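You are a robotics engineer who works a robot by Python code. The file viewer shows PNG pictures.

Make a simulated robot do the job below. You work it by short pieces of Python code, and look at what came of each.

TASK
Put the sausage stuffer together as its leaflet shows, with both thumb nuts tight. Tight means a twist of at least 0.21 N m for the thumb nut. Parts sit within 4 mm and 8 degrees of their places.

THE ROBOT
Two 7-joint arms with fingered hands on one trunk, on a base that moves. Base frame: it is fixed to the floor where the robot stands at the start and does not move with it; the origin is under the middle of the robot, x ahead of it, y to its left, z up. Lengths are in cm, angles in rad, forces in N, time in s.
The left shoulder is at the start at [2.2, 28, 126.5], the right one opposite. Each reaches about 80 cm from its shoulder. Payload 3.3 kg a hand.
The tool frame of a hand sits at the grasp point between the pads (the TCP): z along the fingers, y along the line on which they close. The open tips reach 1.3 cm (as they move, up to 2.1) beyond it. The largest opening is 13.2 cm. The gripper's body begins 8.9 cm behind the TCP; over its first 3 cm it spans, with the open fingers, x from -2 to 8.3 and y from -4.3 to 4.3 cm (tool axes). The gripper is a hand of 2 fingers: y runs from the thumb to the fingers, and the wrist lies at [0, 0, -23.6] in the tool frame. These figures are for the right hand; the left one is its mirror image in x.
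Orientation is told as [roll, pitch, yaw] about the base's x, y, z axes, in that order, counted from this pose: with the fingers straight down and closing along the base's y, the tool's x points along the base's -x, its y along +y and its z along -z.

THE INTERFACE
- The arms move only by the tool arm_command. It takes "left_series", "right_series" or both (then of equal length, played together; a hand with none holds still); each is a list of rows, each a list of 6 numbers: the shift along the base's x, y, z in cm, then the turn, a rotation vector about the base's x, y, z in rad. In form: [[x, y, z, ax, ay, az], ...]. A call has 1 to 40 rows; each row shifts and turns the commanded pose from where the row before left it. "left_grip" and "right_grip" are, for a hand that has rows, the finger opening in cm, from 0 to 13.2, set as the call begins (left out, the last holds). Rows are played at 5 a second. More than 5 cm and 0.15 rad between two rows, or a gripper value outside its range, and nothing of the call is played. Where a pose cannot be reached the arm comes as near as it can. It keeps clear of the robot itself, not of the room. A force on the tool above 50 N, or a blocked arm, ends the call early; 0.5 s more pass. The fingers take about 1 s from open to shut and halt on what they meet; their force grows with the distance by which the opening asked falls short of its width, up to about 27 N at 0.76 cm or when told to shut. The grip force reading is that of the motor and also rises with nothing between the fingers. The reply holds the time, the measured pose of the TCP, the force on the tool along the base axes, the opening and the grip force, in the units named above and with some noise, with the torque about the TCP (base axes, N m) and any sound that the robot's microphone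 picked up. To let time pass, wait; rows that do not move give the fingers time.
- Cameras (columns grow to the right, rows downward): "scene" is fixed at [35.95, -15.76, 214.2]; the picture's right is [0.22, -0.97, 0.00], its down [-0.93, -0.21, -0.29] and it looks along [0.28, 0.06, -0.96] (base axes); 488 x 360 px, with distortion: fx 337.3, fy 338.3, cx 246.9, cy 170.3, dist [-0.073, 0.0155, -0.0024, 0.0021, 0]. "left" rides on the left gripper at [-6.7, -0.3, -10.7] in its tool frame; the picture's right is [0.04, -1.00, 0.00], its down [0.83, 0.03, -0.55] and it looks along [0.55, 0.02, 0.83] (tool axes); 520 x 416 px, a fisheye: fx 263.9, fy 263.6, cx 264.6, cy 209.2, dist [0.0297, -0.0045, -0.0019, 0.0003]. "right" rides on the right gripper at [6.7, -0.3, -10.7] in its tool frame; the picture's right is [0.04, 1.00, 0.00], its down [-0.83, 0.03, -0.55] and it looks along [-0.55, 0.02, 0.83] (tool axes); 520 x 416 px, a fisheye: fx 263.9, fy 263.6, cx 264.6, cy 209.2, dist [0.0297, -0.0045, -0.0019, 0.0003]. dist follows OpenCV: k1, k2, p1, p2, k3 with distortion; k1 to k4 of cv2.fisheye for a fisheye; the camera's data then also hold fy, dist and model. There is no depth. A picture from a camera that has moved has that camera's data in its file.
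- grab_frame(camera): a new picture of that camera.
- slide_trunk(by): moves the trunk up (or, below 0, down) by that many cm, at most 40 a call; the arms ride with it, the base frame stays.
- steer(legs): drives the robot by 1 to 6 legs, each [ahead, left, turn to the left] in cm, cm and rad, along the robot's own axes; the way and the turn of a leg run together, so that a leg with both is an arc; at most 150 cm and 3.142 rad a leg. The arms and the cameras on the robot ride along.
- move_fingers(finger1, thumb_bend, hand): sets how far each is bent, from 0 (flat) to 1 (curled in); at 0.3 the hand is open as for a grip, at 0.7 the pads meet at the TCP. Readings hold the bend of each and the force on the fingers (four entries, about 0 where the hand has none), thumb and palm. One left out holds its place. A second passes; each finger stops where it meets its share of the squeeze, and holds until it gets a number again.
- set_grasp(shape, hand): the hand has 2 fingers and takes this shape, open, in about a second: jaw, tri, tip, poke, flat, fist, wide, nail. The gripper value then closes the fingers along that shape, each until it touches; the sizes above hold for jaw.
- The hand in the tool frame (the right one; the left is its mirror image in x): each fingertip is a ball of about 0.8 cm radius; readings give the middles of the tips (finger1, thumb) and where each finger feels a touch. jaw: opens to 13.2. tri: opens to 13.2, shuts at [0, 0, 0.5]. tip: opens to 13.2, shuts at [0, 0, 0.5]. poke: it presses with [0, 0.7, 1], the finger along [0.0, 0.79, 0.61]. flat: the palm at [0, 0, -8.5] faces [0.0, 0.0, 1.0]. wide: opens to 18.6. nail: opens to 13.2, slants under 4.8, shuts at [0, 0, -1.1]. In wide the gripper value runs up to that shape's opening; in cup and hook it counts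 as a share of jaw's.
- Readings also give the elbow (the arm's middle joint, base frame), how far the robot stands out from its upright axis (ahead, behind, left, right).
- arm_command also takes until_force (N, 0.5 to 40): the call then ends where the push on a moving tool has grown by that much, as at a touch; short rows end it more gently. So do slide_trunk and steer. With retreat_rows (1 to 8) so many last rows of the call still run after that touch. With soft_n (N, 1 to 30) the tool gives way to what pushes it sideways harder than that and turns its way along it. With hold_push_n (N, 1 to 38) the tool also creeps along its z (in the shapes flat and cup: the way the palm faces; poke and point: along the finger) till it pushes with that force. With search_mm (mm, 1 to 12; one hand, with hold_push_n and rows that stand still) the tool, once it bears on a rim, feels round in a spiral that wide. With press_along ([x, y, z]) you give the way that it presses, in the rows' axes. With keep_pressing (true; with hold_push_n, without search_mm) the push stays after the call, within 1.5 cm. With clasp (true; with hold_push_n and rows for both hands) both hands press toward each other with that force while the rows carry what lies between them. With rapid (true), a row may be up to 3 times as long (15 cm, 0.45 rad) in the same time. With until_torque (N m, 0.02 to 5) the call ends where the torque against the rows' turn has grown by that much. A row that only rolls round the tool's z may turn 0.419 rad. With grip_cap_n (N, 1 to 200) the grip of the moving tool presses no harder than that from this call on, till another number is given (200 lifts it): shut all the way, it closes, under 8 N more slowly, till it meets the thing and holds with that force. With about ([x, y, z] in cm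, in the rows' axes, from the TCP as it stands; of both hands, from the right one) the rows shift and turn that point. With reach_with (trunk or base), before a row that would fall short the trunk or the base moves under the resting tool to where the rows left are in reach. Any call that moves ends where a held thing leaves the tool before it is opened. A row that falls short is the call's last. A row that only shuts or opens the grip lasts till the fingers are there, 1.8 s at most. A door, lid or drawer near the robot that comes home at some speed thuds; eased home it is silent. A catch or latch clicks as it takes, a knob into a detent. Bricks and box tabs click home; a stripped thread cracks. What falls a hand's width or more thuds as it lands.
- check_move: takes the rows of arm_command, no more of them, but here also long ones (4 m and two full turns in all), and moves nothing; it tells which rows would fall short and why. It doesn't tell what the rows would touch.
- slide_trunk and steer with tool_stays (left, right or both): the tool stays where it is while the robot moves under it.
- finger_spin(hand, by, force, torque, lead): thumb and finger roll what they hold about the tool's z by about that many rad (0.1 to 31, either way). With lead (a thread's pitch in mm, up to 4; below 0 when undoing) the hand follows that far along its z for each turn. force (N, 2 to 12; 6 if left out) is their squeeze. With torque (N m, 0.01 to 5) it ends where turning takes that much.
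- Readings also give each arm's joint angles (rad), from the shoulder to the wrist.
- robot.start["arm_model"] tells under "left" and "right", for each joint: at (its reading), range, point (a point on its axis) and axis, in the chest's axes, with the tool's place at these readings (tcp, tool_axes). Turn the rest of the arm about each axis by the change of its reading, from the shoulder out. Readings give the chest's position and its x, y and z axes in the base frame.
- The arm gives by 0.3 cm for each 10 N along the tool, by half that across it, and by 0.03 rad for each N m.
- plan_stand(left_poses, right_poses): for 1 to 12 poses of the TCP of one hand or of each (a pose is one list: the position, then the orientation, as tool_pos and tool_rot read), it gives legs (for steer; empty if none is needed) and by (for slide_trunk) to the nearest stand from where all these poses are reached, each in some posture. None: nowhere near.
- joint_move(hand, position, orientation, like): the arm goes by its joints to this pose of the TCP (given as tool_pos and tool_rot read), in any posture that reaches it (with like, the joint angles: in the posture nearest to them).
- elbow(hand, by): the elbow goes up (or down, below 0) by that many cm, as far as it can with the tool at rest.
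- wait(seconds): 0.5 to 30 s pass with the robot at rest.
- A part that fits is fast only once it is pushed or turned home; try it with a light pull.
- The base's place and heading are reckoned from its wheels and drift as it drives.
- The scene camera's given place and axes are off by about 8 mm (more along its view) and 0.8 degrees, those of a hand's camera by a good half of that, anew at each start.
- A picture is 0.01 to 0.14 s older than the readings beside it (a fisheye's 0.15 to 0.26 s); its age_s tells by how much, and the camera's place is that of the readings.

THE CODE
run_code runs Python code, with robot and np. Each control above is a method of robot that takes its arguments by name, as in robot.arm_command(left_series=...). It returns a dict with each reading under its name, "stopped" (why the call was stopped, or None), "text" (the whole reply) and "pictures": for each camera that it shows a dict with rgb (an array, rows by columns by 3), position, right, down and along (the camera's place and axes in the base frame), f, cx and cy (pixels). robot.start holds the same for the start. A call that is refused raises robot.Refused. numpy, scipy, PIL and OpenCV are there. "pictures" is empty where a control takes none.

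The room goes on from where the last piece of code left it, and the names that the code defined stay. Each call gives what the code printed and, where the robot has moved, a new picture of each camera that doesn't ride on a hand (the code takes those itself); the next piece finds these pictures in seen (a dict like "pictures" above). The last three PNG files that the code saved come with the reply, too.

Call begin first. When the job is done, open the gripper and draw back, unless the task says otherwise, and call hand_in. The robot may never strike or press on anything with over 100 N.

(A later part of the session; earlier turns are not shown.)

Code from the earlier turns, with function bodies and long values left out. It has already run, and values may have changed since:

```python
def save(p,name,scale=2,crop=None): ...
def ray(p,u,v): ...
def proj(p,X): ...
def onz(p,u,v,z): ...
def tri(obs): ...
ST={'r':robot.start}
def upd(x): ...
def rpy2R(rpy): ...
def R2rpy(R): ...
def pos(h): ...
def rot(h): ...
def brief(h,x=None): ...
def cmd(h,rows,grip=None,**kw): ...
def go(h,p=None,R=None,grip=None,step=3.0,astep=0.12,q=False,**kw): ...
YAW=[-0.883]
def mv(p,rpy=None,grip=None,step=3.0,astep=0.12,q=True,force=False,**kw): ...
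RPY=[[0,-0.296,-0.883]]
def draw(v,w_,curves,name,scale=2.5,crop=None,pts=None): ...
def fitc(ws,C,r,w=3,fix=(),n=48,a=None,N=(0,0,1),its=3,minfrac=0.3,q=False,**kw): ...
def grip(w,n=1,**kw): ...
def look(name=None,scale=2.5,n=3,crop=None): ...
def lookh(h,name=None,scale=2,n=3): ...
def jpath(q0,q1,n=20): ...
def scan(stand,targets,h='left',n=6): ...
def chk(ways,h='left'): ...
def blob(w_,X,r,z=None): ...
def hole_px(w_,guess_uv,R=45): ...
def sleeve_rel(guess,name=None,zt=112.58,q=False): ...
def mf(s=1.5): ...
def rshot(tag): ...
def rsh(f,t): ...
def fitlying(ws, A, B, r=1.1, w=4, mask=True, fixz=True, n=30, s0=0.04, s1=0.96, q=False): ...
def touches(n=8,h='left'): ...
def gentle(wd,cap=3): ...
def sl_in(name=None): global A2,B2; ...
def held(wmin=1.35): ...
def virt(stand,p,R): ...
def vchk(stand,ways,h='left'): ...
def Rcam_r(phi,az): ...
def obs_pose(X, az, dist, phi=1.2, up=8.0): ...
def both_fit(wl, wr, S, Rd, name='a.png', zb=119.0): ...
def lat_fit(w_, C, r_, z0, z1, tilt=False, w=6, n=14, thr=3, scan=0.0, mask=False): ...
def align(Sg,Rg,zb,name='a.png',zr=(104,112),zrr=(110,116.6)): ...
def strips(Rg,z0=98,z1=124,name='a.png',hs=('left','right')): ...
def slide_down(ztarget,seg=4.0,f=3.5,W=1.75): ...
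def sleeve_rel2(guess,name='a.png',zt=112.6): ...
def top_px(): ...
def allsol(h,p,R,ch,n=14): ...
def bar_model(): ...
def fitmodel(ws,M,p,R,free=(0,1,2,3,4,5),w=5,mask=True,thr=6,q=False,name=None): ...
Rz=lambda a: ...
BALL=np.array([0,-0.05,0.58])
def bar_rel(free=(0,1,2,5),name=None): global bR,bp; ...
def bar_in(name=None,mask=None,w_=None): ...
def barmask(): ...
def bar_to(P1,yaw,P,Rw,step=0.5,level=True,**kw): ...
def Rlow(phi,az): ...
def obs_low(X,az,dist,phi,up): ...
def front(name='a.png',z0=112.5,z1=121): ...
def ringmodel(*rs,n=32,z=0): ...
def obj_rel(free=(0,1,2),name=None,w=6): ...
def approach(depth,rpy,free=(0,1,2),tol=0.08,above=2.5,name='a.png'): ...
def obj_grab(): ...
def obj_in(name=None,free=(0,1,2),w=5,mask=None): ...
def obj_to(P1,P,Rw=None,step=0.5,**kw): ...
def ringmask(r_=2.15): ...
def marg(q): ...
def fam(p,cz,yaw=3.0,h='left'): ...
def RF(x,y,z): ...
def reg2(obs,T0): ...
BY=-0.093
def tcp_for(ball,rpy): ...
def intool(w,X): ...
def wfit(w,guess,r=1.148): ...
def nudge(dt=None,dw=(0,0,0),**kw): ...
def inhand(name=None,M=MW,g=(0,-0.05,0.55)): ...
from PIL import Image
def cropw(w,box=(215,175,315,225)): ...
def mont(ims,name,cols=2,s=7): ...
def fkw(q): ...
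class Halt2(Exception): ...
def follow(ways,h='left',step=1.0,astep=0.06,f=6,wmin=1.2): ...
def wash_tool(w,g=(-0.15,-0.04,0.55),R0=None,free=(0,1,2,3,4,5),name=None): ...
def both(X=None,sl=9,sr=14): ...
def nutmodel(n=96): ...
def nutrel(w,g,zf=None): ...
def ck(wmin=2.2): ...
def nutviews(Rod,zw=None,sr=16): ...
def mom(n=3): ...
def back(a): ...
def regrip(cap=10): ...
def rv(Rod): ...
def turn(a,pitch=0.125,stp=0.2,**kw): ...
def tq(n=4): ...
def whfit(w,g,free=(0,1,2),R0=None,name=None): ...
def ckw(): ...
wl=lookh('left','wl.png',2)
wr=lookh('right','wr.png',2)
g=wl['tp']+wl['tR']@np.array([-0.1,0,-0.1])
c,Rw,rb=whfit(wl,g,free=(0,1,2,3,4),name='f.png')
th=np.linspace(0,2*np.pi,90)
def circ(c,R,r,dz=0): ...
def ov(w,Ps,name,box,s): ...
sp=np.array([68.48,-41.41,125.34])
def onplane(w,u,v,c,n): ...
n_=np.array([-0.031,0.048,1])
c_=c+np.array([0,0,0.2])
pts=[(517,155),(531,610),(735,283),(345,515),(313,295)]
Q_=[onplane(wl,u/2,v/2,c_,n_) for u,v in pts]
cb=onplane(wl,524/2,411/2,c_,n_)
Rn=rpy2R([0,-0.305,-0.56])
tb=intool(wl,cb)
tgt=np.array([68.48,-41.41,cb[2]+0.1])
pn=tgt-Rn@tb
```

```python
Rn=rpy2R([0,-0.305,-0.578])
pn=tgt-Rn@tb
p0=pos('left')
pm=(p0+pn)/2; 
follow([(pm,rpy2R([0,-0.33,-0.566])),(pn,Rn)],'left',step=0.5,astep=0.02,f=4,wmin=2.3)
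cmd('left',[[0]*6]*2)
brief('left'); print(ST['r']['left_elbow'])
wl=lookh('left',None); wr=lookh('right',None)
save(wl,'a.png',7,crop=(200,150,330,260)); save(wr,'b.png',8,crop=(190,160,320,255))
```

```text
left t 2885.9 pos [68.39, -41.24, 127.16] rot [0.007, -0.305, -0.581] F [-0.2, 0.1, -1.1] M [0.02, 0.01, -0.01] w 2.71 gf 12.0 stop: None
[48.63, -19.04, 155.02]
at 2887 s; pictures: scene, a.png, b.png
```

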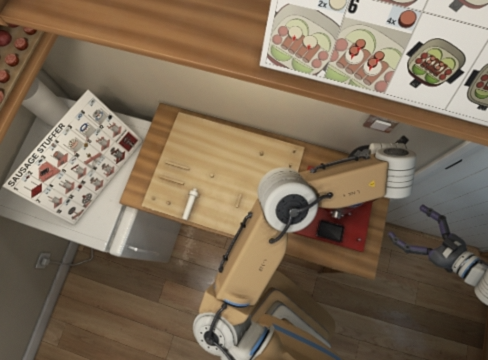

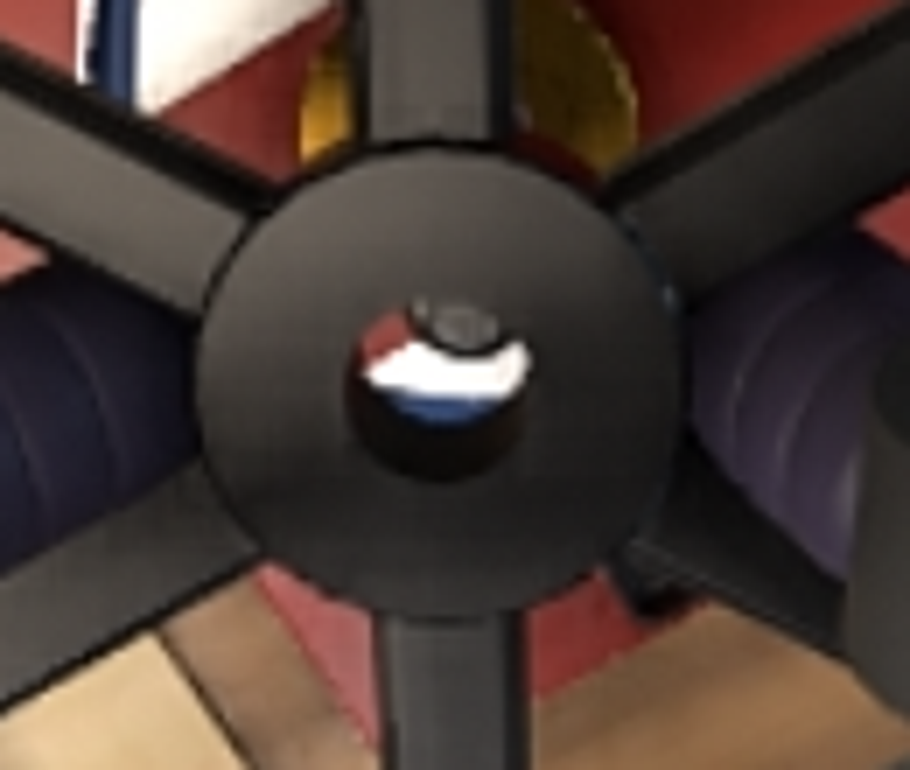

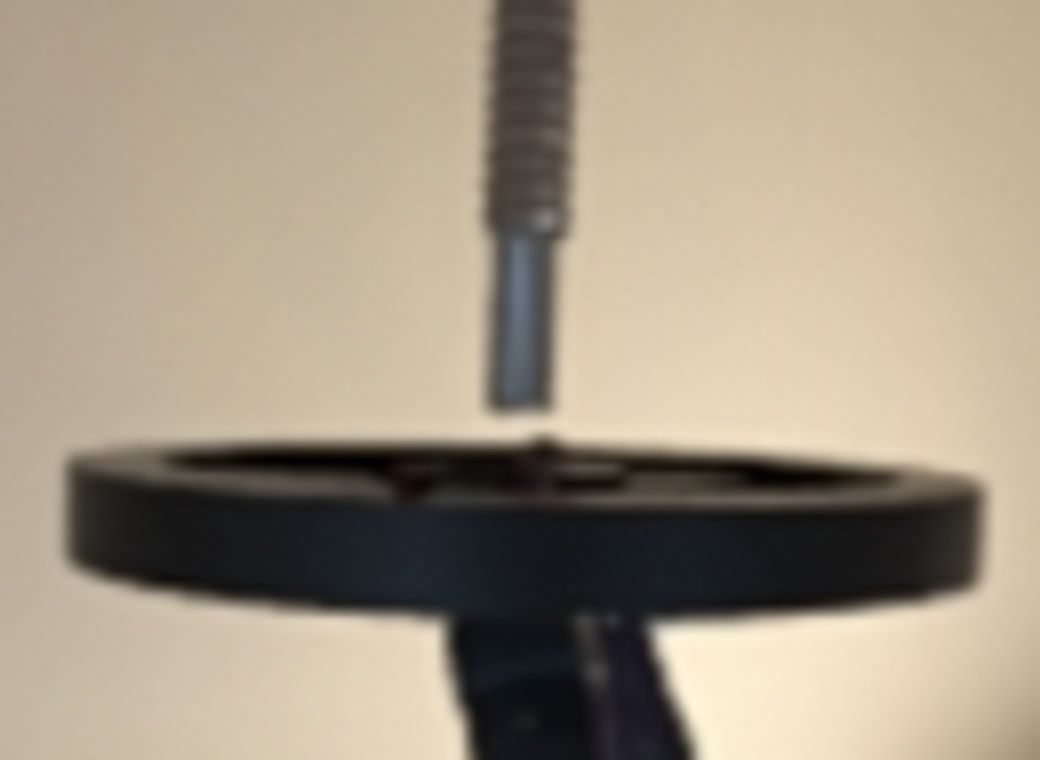

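```python
fw=np.array([np.cos(-0.578),np.sin(-0.578),0]); rt=np.array([fw[1],-fw[0],0])
d=fw*0.15+rt*0.16
cmd('left',[list(d)+[0,0,0],[0]*6],until_force=3)
cmd('left',[[0,0,-0.3,0,0,0]]*2+[[0]*6]*2,until_force=2)
brief('left')
def wv():
    global wl,wr
    wl=lookh('left',None); wr=lookh('right',None)
    save(wl,'a.png',12,crop=(225,170,300,235)); save(wr,'b.png',8,crop=(190,160,320,255))
wv()
```

```text
left t 2888.5 pos [68.53, -41.59, 126.67] rot [0.007, -0.305, -0.581] F [0.8, 0.8, -1.2] M [-0.01, 0.01, 0.0] w 2.71 gf 12.1 stop: None
at 2890 s; pictures: scene, a.png, b.png
```

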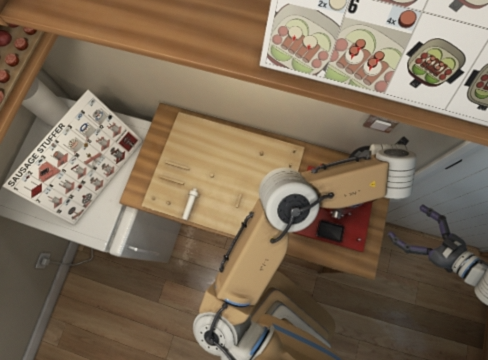

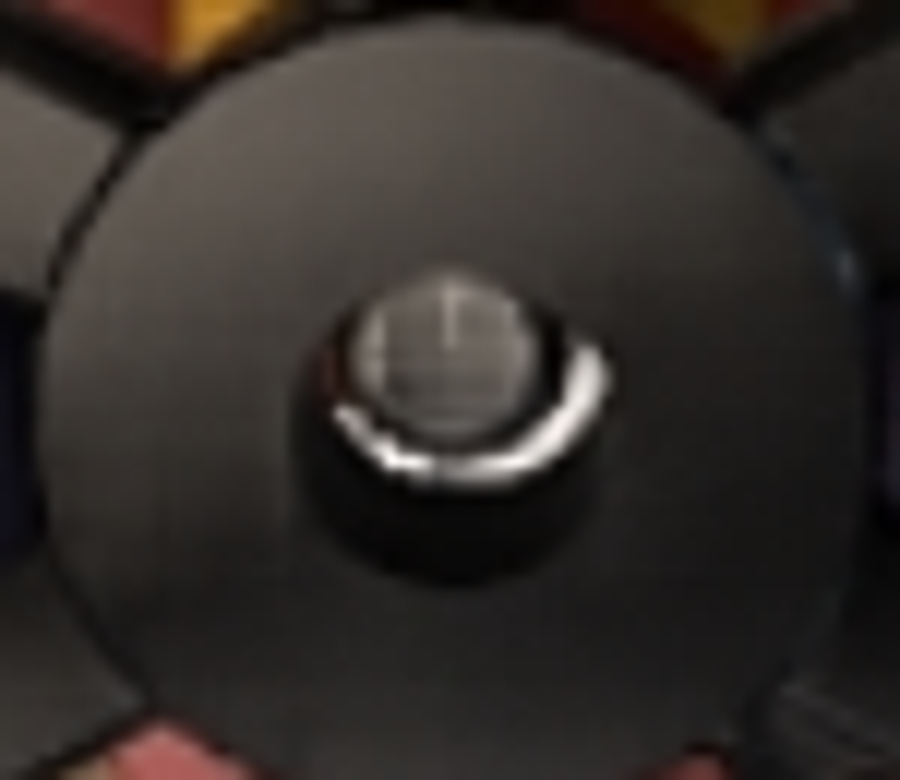

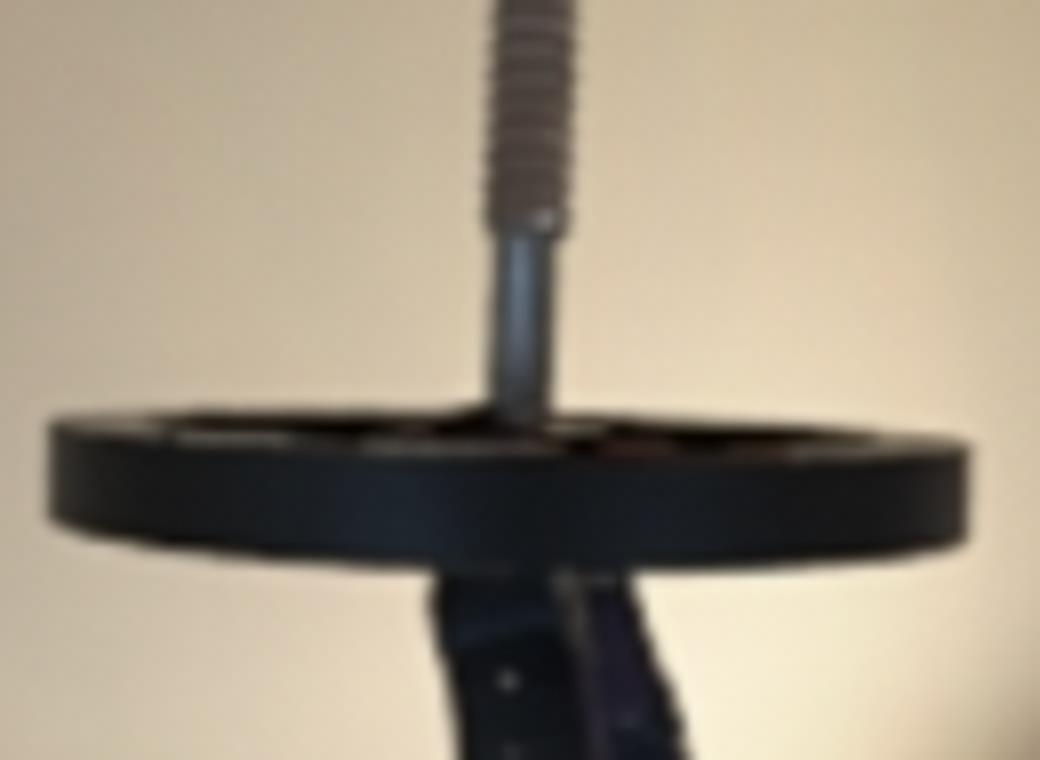

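```python
d=-fw*0.08-rt*0.05
cmd('left',[list(d)+[0,0,0],[0]*6],until_force=3)
x=cmd('left',[[0,0,-0.15,0,0,0]]*8+[[0]*6]*2,until_force=2.5)
brief('left')
wv()
```

```text
left t 2892.4 pos [68.47, -41.34, 125.37] rot [0.007, -0.305, -0.581] F [0.2, 0.5, -1.6] M [0.0, 0.02, 0.01] w 2.7 gf 11.9 stop: None
at 2893 s; pictures: scene, a.png, b.png
```

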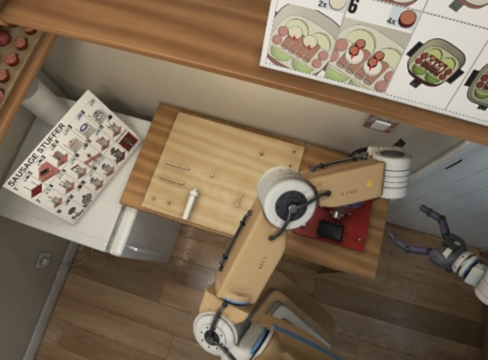

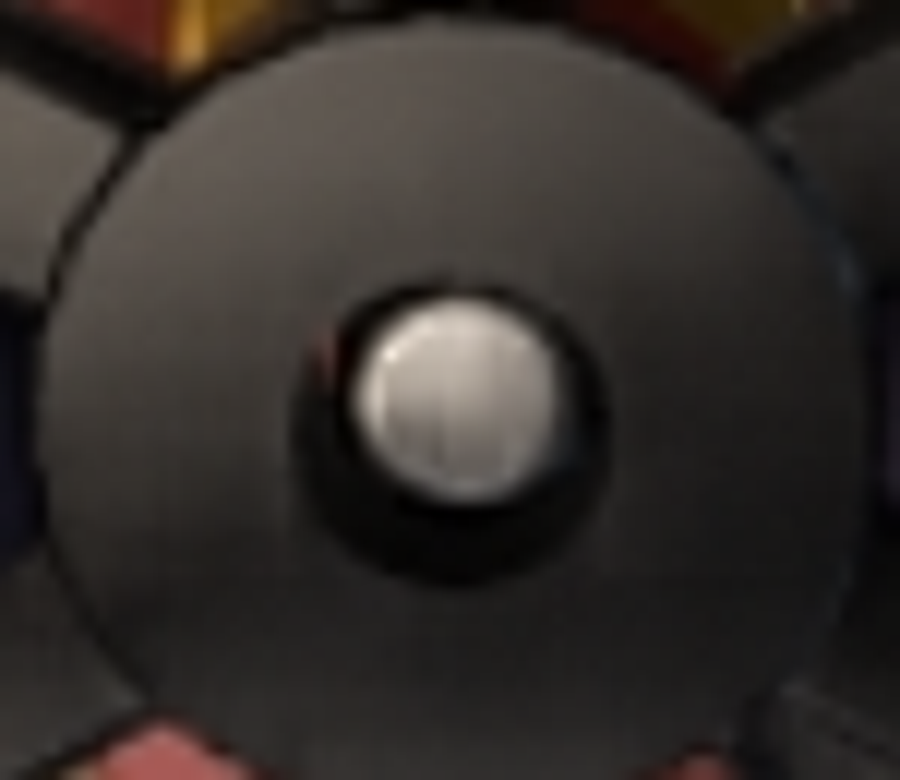

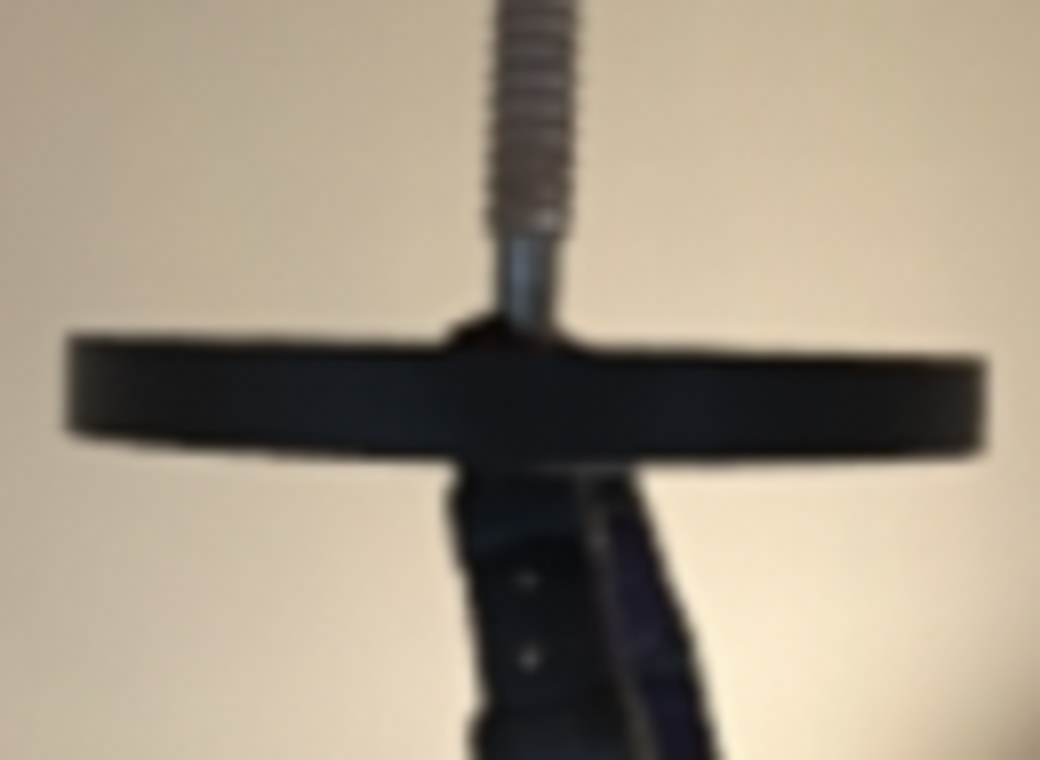

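```python
cmd('left',[list(fw*0.04)+[0,0,0],[0]*6],until_force=3)
x=cmd('left',[[0,0,-0.15,0,0,0]]*13+[[0]*6]*2,until_force=2.5)
brief('left')
cmd('left',[[0]*6]*4); brief('left'); print(ST['r']['left_mean force'])
wv()
```

```text
left t 2897.2 pos [68.37, -41.37, 123.85] rot [0.007, -0.305, -0.581] F [0.0, 0.4, -0.3] M [0.01, 0.02, 0.02] w 2.73 gf 11.6 stop: stopped in row 13 (left hand): the force on the tool changed by as much as was asked; the commanded pose now lies on the row's line, as far along as the tool got
left t 2898.0 pos [68.37, -41.37, 123.86] rot [0.007, -0.305, -0.581] F [-0.3, 0.5, -1.4] M [-0.02, 0.02, 0.03] w 2.73 gf 12.0 stop: None
[0.08, -0.03, -0.18]
at 2899 s; pictures: scene, a.png, b.png
```

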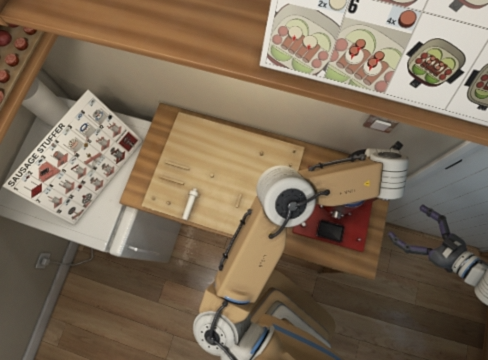

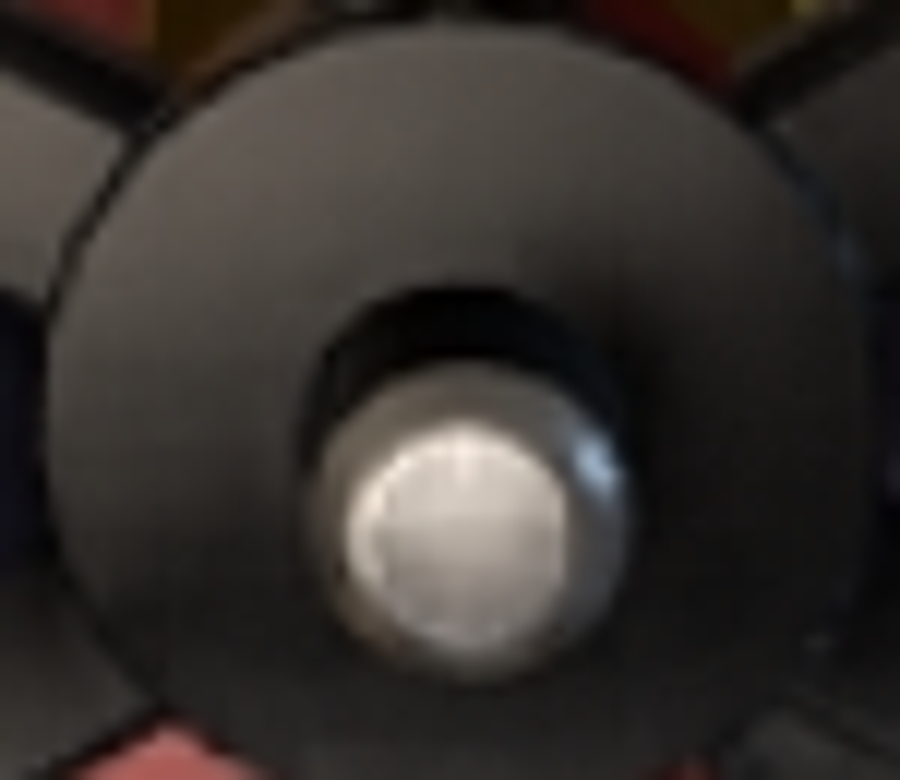

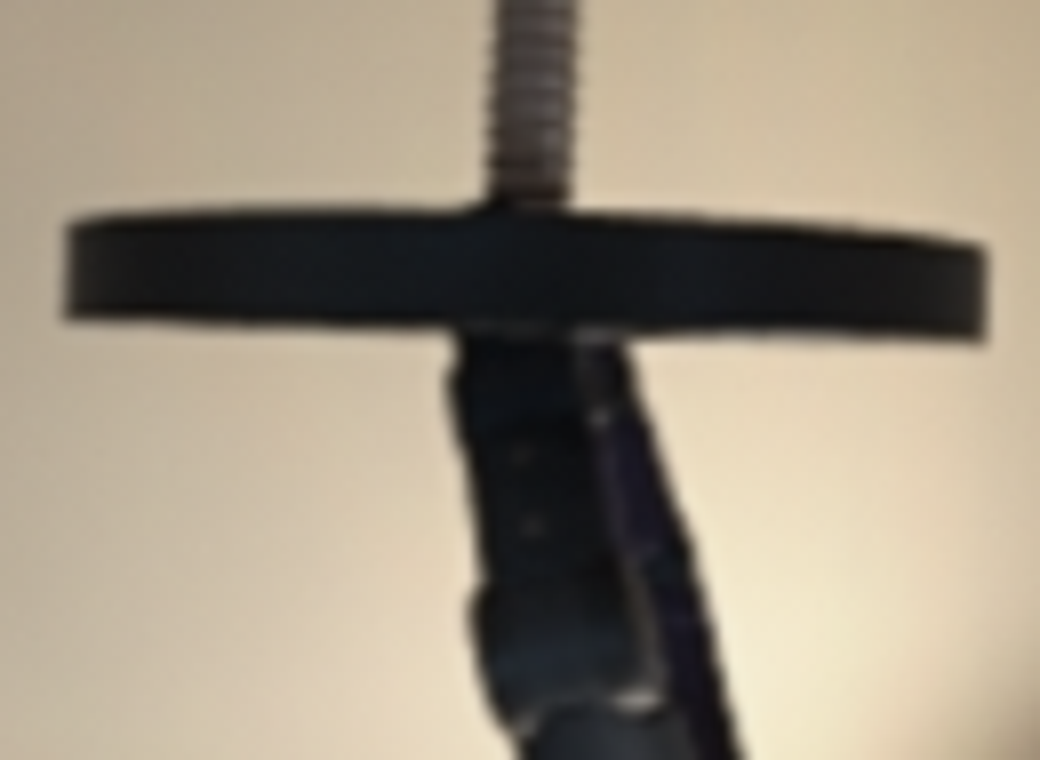

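```python
cmd('left',[[0]*6]*3,grip=3.3)
cmd('left',[[0]*6]*4,grip=4.4)
brief('left'); print(ST['r'].get('left_touch'))
up=-rot('left')[:,2]*0.5+np.array([0,0,0.5]); up/=np.linalg.norm(up)
x=cmd('left',[list(up*0.4)+[0,0,0]]*8+[[0]*6]*2,until_force=2.5)
brief('left')
wl=lookh('left','a.png',2); wr=lookh('right',None); save(wr,'b.png',8,crop=(190,160,320,255))
```

```text
left t 2901.4 pos [68.36, -41.39, 123.83] rot [0.007, -0.305, -0.581] F [-0.5, 0.0, -1.3] M [0.01, -0.02, -0.01] w 4.49 gf 0.0 stop: None
None
left t 2903.6 pos [68.16, -41.22, 127.03] rot [0.007, -0.305, -0.581] F [0.3, 0.2, 0.1] M [-0.01, -0.03, -0.02] w 4.49 gf 0.1 stop: None
at 2905 s; pictures: scene, a.png, b.png
```

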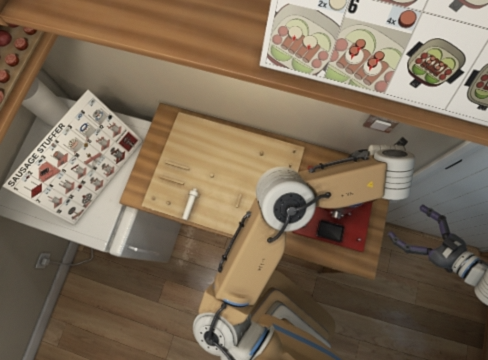

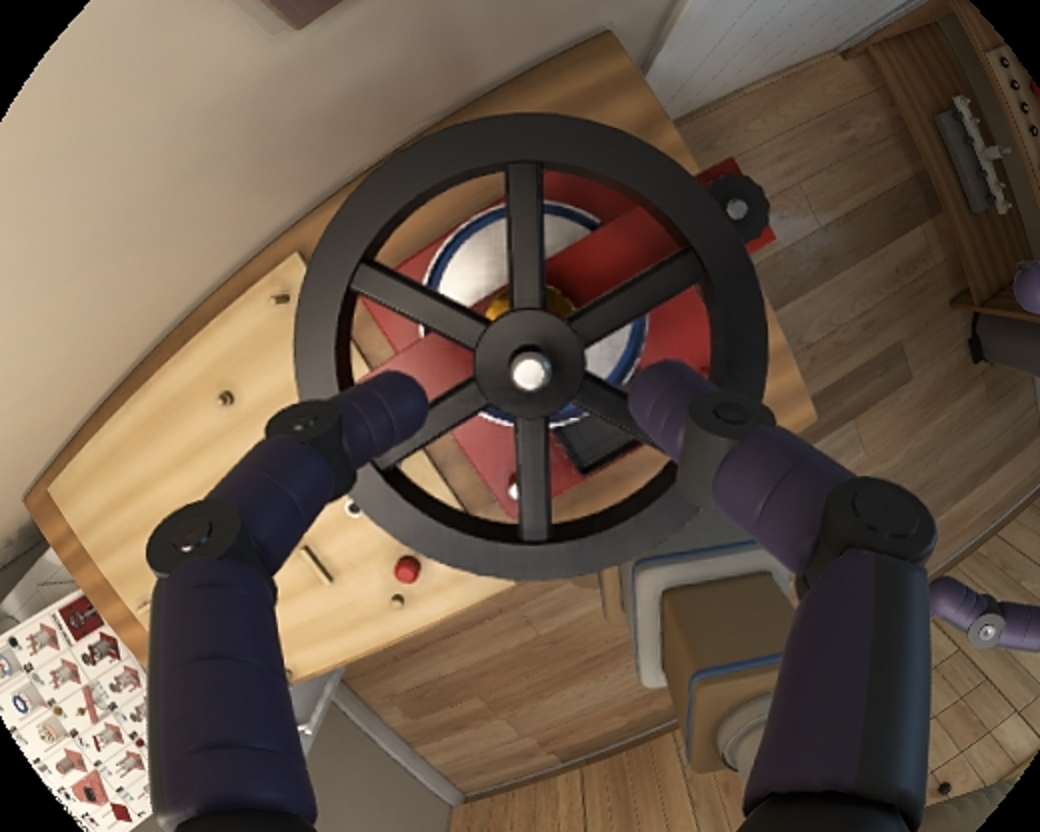

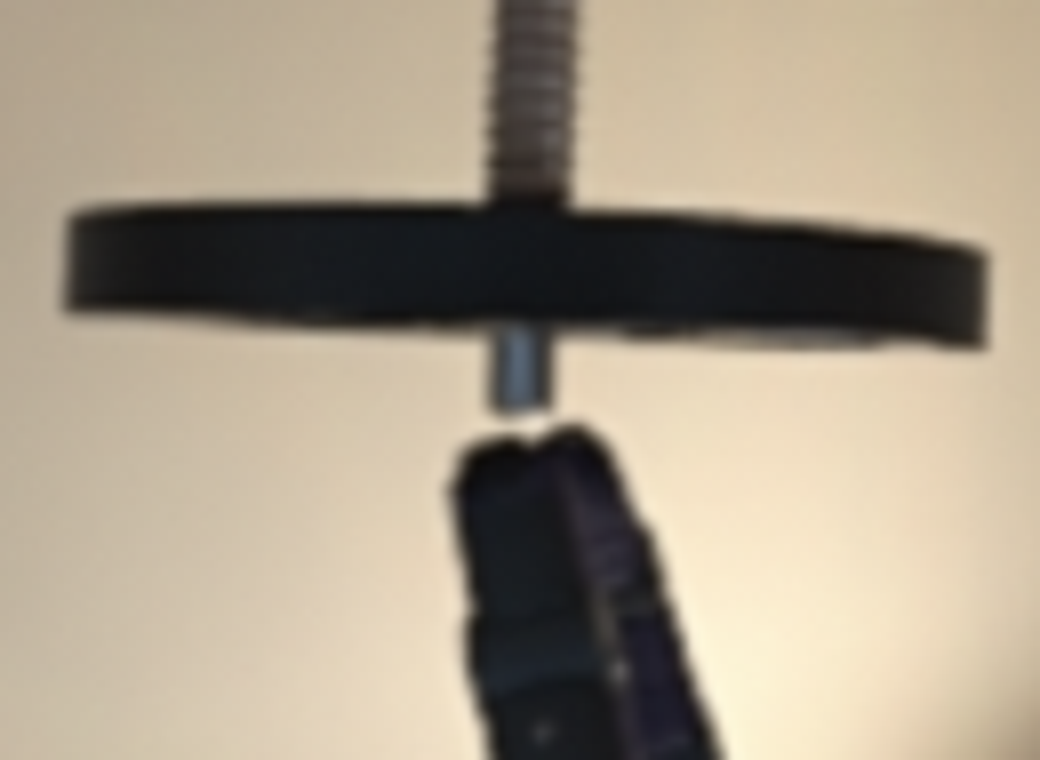

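```python
cap=onz(wl,407/2,568/2,92.2); print('cap',cap)
print('BY',BY)
cap=np.array(cap).reshape(-1)[:3]
for lean in (0.35,0.45):
  for az in (-0.58,-0.33,-0.84):
    R_=rpy2R([0,-lean,az]); p_=np.array([cap[0],cap[1],91.7])-R_@np.array(BALL)
    print(lean,az,end=' ')
    chk([(np.array([62,-32,128.5]),R_),(p_+[0,0,36],R_),(p_+[0,0,12],R_),(p_,R_)],'left')
```

```text
cap [ 54.399 -15.651  92.2  ]
BY -0.093
0.35 -0.58 left hand would fall short: row 3 (row 3: joint 3, 4 at its end (1 is at the shoulder); short by 16.8 cm and 0.0 rad; another posture of the arm reaches the last pose; with reach_with the robot looks for a place from which the rows are in reach)
0.35 -0.33 left hand would fall short: row 3, 4 (row 3: joint 1, 3, 4 at its end (1 is at the shoulder); short by 20.4 cm and 0.0 rad; another posture of the arm reaches the last pose; with reach_with the robot looks for a place from which the rows are in reach)
0.35 -0.84 left hand would fall short: row 2 (row 2: joint 1, 5 at its end (1 is at the shoulder); short by 0.6 cm and 0.0 rad; another posture of the arm reaches the last pose; with reach_with the robot looks for a place from which the rows are in reach)
0.45 -0.58 left hand would fall short: row 2, 3, 4 (row 2: joint 1, 4, 5 at its end (1 is at the shoulder); short by 1.1 cm and 0.0 rad; another posture of the arm reaches the last pose; with reach_with the robot looks for a place from which the rows are in reach)
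0.45 -0.33 left hand would fall short: row 2, 3, 4 (row 2: joint 1, 4 at its end (1 is at the shoulder); short by 2.5 cm and 0.0 rad; another posture of the arm reaches the last pose; with reach_with the robot looks for a place from which the rows are in reach)
0.45 -0.84 left hand would fall short: row 2, 3, 4 (row 2: joint 1, 5 at its end (1 is at the shoulder); short by 1.7 cm and 0.0 rad; another posture of the arm reaches the last pose; with reach_with the robot looks for a place from which the rows are in reach)
at 2905 s; pictures: scene
```

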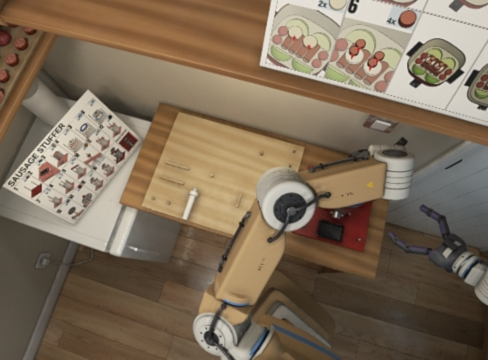

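```python
import types,builtins
circ2=circ
names={}
for k,f in list(globals().items()):
    if isinstance(f,types.FunctionType) and f.__globals__ is globals():
        def allnames(co):
            s=set(co.co_names)
            for c__ in co.co_consts:
                if isinstance(c__,types.CodeType): s|=allnames(c__)
            return s
        for n__ in allnames(f.__code__):
            if n__ in ('th','c','g','d','x','up','cap','sp','pts','fw','rt','tb','tgt','wv','ov','circ','Rw','rb','Q_','n_','c_','cb','Rn','pn','pm','p0','onplane','lean','az','R_','p_','wl','wr'): names.setdefault(n__,[]).append(k)
print(names)
p_=pos('left')
go('left',p_-fw*10+[0,0,1.5],rpy2R([0,-0.4,-0.58]),step=1.5,astep=0.04,until_force=4)
```

```text
{'th': ['circ', 'circ2'], 'c_': ['circ', 'cedges', 'rrect', 'fitrect', 'tf', 'tfinv', 'fitrod', 'fitlying', 'lat_fit', 'bar_model', 'fitmodel', 'ringmodel', 'circ2'], 'circ': ['cedges', 'calib', 'ball', 'fitc', 'register', 'rs', 'cylmodel', 'fitcyl', 'show2', 'fitc5', 'sleeve_rel', 'align', 'sleeve_rel2', 'ringmask'], 'x': ['calib', 'fitc', 'fitrect', 'register', 'regpts', 'fitcyl', 'fitc5', 'fitrod', 'axis_from', 'fitlying', 'lat_fit', 'fitmodel', 'reg2'], 'ov': ['show2'], 'wl': ['wv'], 'wr': ['wv']}
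left t 2909.9 pos [59.75, -35.67, 128.5] rot [-0.002, -0.397, -0.582] F [-0.8, 0.3, 0.1] M [-0.03, -0.03, 0.02] w 4.49 gf 0.0 stop: None
at 2910 s; pictures: scene
```

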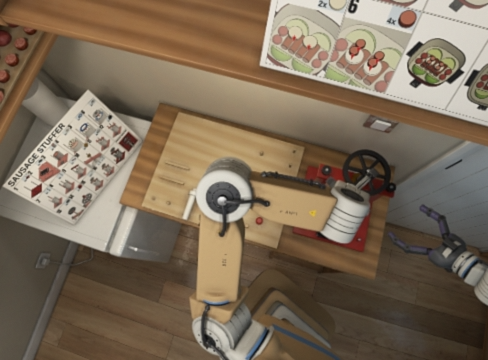

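```python
TH90=np.linspace(0,2*np.pi,90)
def circ2(c,R,r,dz=0): return c+ (np.c_[r*np.cos(TH90),r*np.sin(TH90),dz+0*TH90])@R.T
ov2=ov
def circ(C,r,n=48,N=(0,0,1),a=None):
    a=np.linspace(0,2*np.pi,n,endpoint=False) if a is None else np.asarray(a)
    N=np.array(N,float);N/=np.linalg.norm(N)
    u=np.array([1.,0,0]) if abs(N[0])<0.9 else np.array([0,1.,0]);u=u-N*(u@N);u/=np.linalg.norm(u);v=np.cross(N,u)
    return np.array(C[:3],float)+r*(np.outer(np.cos(a),u)+np.outer(np.sin(a),v))
upd(robot.steer(legs=[[-12,0,0]])); print(ST['r']['stopped'],ST['r']['robot x, y, heading']); brief('left'); brief('right')
for lean in (0.35,0.45):
  for az in (-0.58,-0.35):
    R_=rpy2R([0,-lean,az]); p_=np.array([cap[0],cap[1],91.7])-R_@np.array(BALL)
    print(lean,az,end=' ')
    chk([(p_+[0,0,30],R_),(p_+[0,0,20],R_),(p_+[0,0,12],R_),(p_,R_)],'left')
```

```text
None [-1.35, -30.18, -0.481]
left t 2911.8 pos [48.68, -29.95, 128.56] rot [-0.002, -0.397, -0.581] F [0.1, 0.6, -0.3] M [-0.01, -0.01, -0.03] w 4.49 gf 0.1 stop: None
right t 2911.8 pos [45.82, -47.93, 125.01] rot [-0.006, -1.002, 0.857] F [0.1, -0.4, 0.3] M [-0.01, -0.02, 0.0] w 10.03 gf 0.1 stop: None
0.35 -0.58 every row is in reach
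0.35 -0.35 every row is in reach
0.45 -0.58 every row is in reach
0.45 -0.35 every row is in reach
at 2912 s; pictures: scene
```

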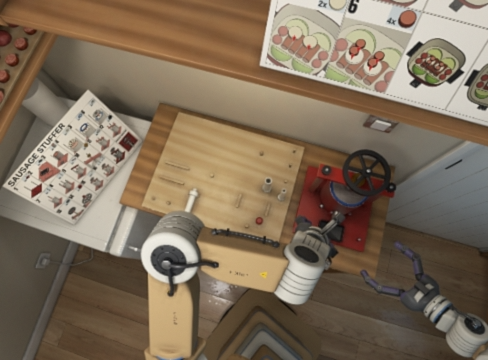

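```python
CP=[0,-0.42,-0.40]; RC=rpy2R(CP)
e=R2rpy(rot('left'));YAW[0]=e[2];RPY[0]=[e[0],e[1],YAW[0]]
b=np.array([cap[0],cap[1],91.7])
mv(tcp_for(b+[0,0,30],CP),CP,step=2.5,until_force=6)
mv(tcp_for(b+[0,0,9],CP),CP,step=2.5,until_force=6)
w1=look('a.png',2)
```

```text
at 2929 s; pictures: scene, a.png
```

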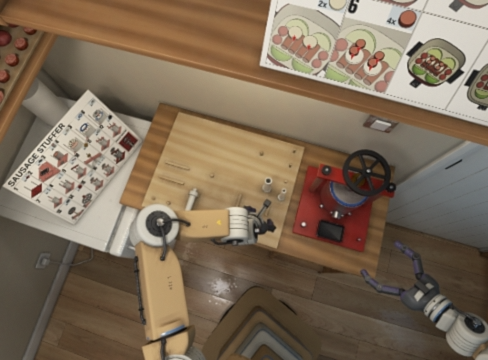

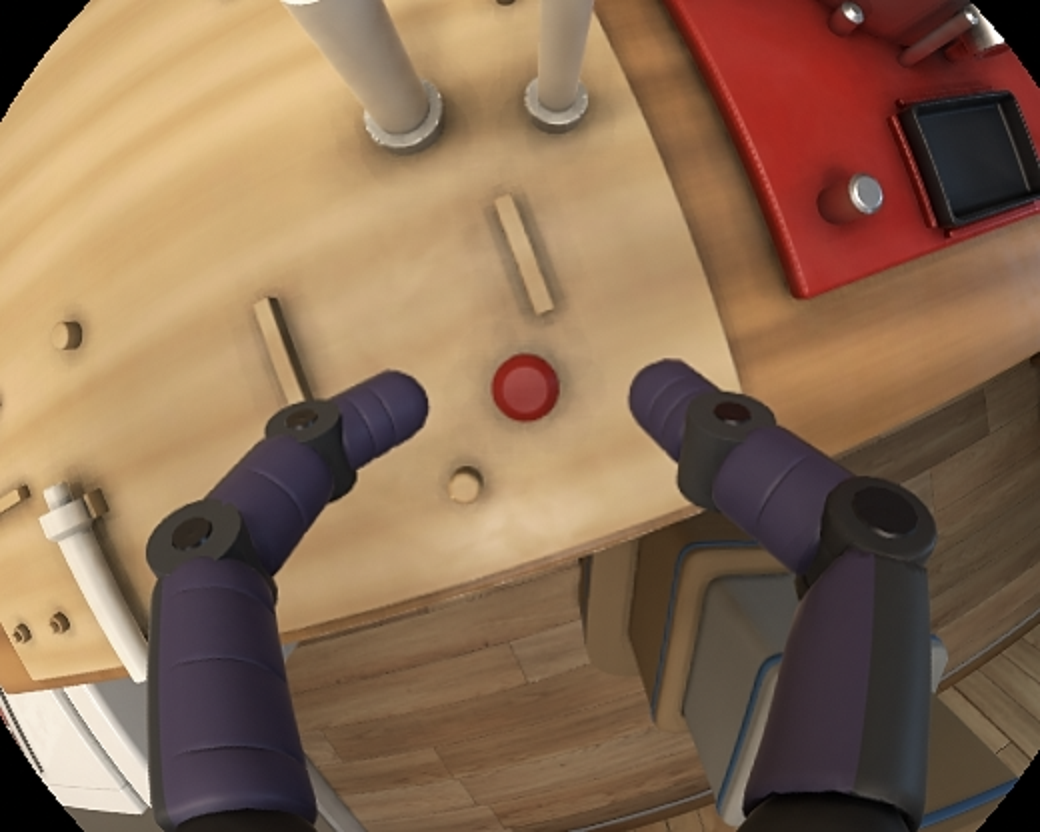

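```python
g0=np.array(onz(w1,525/2,387/2,91.95)).reshape(-1)
z1=fitc([w1],g0,1.3,w=3,fix=(2,))
b=np.array([z1[0],z1[1],91.7])
mv(tcp_for(b+[0,0,2.5],CP),CP,step=1.5,until_force=4)
w2=look(None)
z2=fitc([w2],z1[:3],1.3,w=4,fix=(2,))
z3=fitc([w1,w2],z2[:3],1.3,w=2)
print('ball',w2['tp']+w2['tR']@np.array(BALL))
draw(w2,w2,[circ(z2[:3],z2[3])],'a.png',6,crop=(180,140,350,260));
```

```text
[ 53.936 -15.224  91.95    1.32 ] views 1 pts 48 mad 0.16
[ 53.837 -15.262  91.95    1.323] views 1 pts 48 mad 0.1
[ 53.837 -15.252  91.852   1.333] views 2 pts 94 mad 0.27
ball [ 53.84  -15.224  94.13 ]
at 2933 s; pictures: scene, a.png
```

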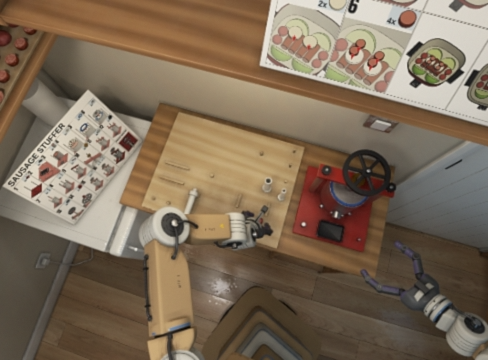

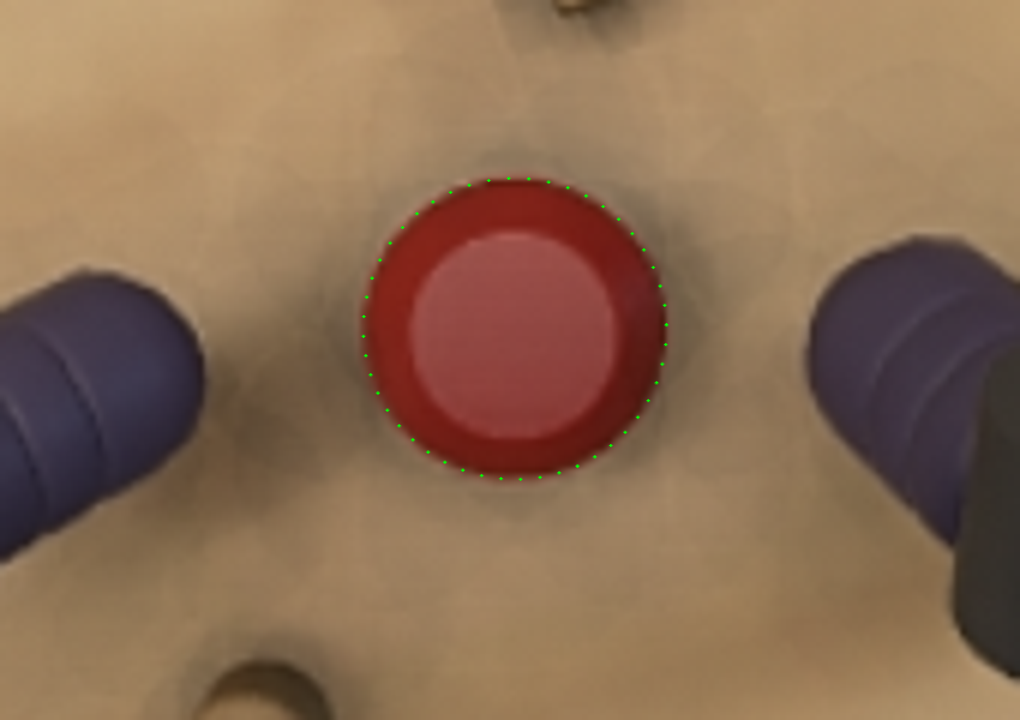

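```python
b=np.array([z2[0],z2[1],91.72])
bn=pos('left')+rot('left')@np.array(BALL)
d_=b-bn
cmd('left',[list(d_/6)+[0,0,0]]*6+[[0]*6]*2,grip=4.0,until_force=2.5); brief('left')
w3=look(None)
z4=fitc([w3],z2[:3],1.32,w=4,fix=(2,))
print('ball',w3['tp']+w3['tR']@np.array(BALL))
draw(w3,w3,[circ(z4[:3],z4[3])],'a.png',6,crop=(180,140,350,260));
```

```text
left t 2934.3 pos [53.58, -14.96, 92.33] rot [0.007, -0.42, -0.398] F [-0.1, 0.3, -0.2] M [0.02, 0.0, -0.01] w 4.06 gf 0.2 stop: None
[ 53.823 -15.122  91.95    1.341] views 1 pts 48 mad 0.1
ball [ 53.791 -15.084  91.801]
at 2935 s; pictures: scene, a.png
```

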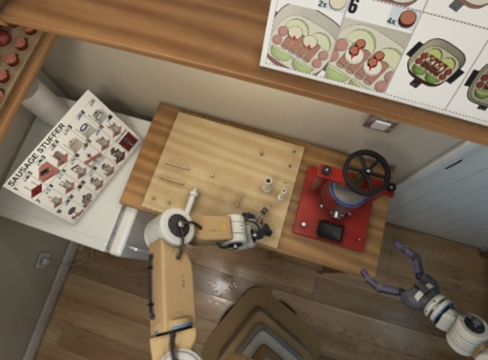

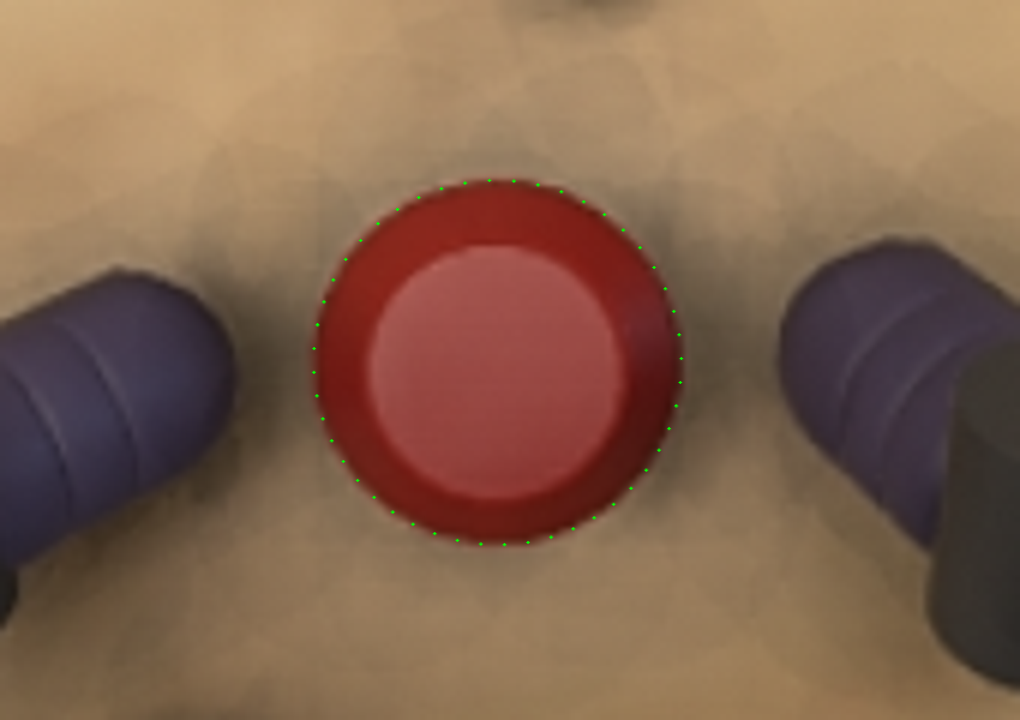

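```python
cmd('left',[[0,0,-0.1,0,0,0]]+[[0]*6]*2,until_force=2.5); brief('left')
gentle(2.6); brief('left')
touches(4)
w4=look(None)
z5=fitc([w4],z4[:3],1.33,w=3,fix=(2,))
print('ball',w4['tp']+w4['tR']@np.array(BALL))
draw(w4,w4,[circ(z5[:3],z5[3])],'a.png',6,crop=(180,140,350,260));
```

```text
left t 2936.2 pos [53.59, -14.96, 92.37] rot [0.005, -0.421, -0.399] F [-0.4, 0.9, 1.2] M [-0.04, 0.05, -0.02] w 3.86 gf 0.1 stop: stopped in row 3 (left hand): the force on the tool changed by as much as was asked; the commanded pose now lies on the row's line, as far along as the tool got
left t 2941.1 pos [53.55, -15.11, 92.29] rot [0.007, -0.423, -0.398] F [-0.2, -0.7, 1.2] M [-0.01, -0.01, 0.01] w 2.5 gf 2.9 stop: None
touch [[0.03, 1.31, 0.42], [0.11, -1.51, 0.62]] tips [[-0.02, 1.83, 0.54], [0.02, -1.99, 0.4]] w 2.5 ff 2.0 2.6 F [-0.07, -0.05, 0.81]
[ 53.798 -15.254  91.95    1.342] views 1 pts 48 mad 0.08
ball [ 53.752 -15.245  91.761]
at 2944 s; pictures: scene, a.png
```

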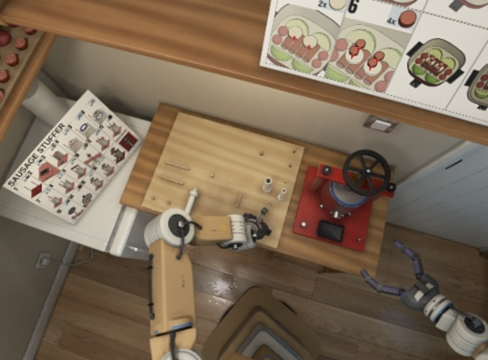

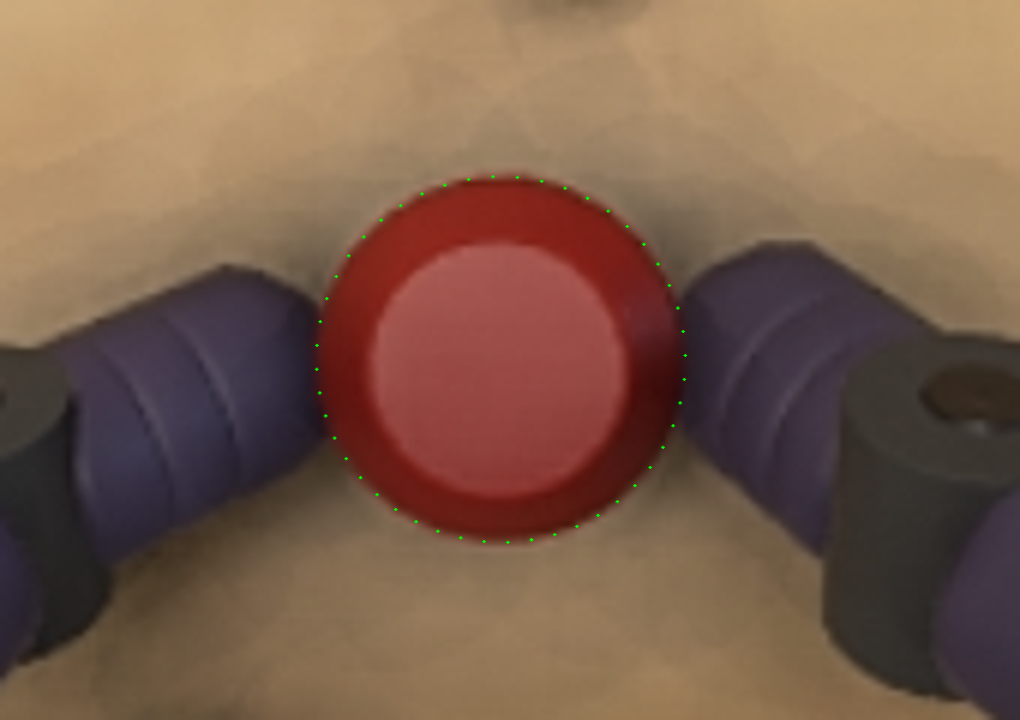

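```python
grip(0,3,grip_cap_n=4); grip(0,3,grip_cap_n=5.5)
cmd('left',[[0,0,0.25,0,0,0]]*4+[[0]*6]*2); brief('left')
def capfit(name=None):
    w=look(None); b=w['tp']+w['tR']@np.array(BALL)
    za=fitc([w],b+[0.04,0,0.19],1.34,w=4,fix=(2,),q=True); zb=fitc([w],b+[0.04,0,0.74],0.89,w=3,fix=(2,),q=True)
    print('outer rel',(za[:3]-b).round(2),za[3].round(3),'top rel',(zb[:3]-b).round(2),zb[3].round(3),'w',ST['r']['left_width'],'ball',b.round(2))
    if name: draw(w,w,[circ(za[:3],za[3]),circ(zb[:3],zb[3])],name,6,crop=(180,140,350,260))
    return w
capfit()
touches(6)
capfit()
cmd('left',[[0.5,0,0,0,0,0],[-1,0,0,0,0,0],[0.5,0.5,0,0,0,0],[0,-1,0,0,0,0],[0,0.5,0,0,0,0]]+[[0]*6]*2)
upd(robot.wait(seconds=8))
capfit('a.png');
```

```text
left t 2946.3 pos [53.57, -14.98, 93.04] rot [0.007, -0.423, -0.398] F [-0.9, -0.1, 1.5] M [0.02, 0.0, -0.02] w 2.5 gf 3.2 stop: None
outer rel [0.01 0.   0.19] 1.345 top rel [0.02 0.   0.74] 0.884 w 2.5 ball [ 53.77 -15.12  92.5 ]
touch [[0.0, 1.28, 0.4], [-0.1, -1.29, 0.32]] tips [[-0.02, 1.83, 0.54], [0.02, -1.99, 0.4]] w 2.5 ff 2.1 1.9 F [0.29, 0.39, -0.01]
outer rel [0.01 0.   0.19] 1.345 top rel [0.02 0.   0.74] 0.884 w 2.5 ball [ 53.77 -15.12  92.5 ]
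outer rel [0.01 0.03 0.19] 1.328 top rel [0.03 0.03 0.74] 0.872 w 2.5 ball [ 53.81 -15.3   92.85]
at 2960 s; pictures: scene, a.png
```

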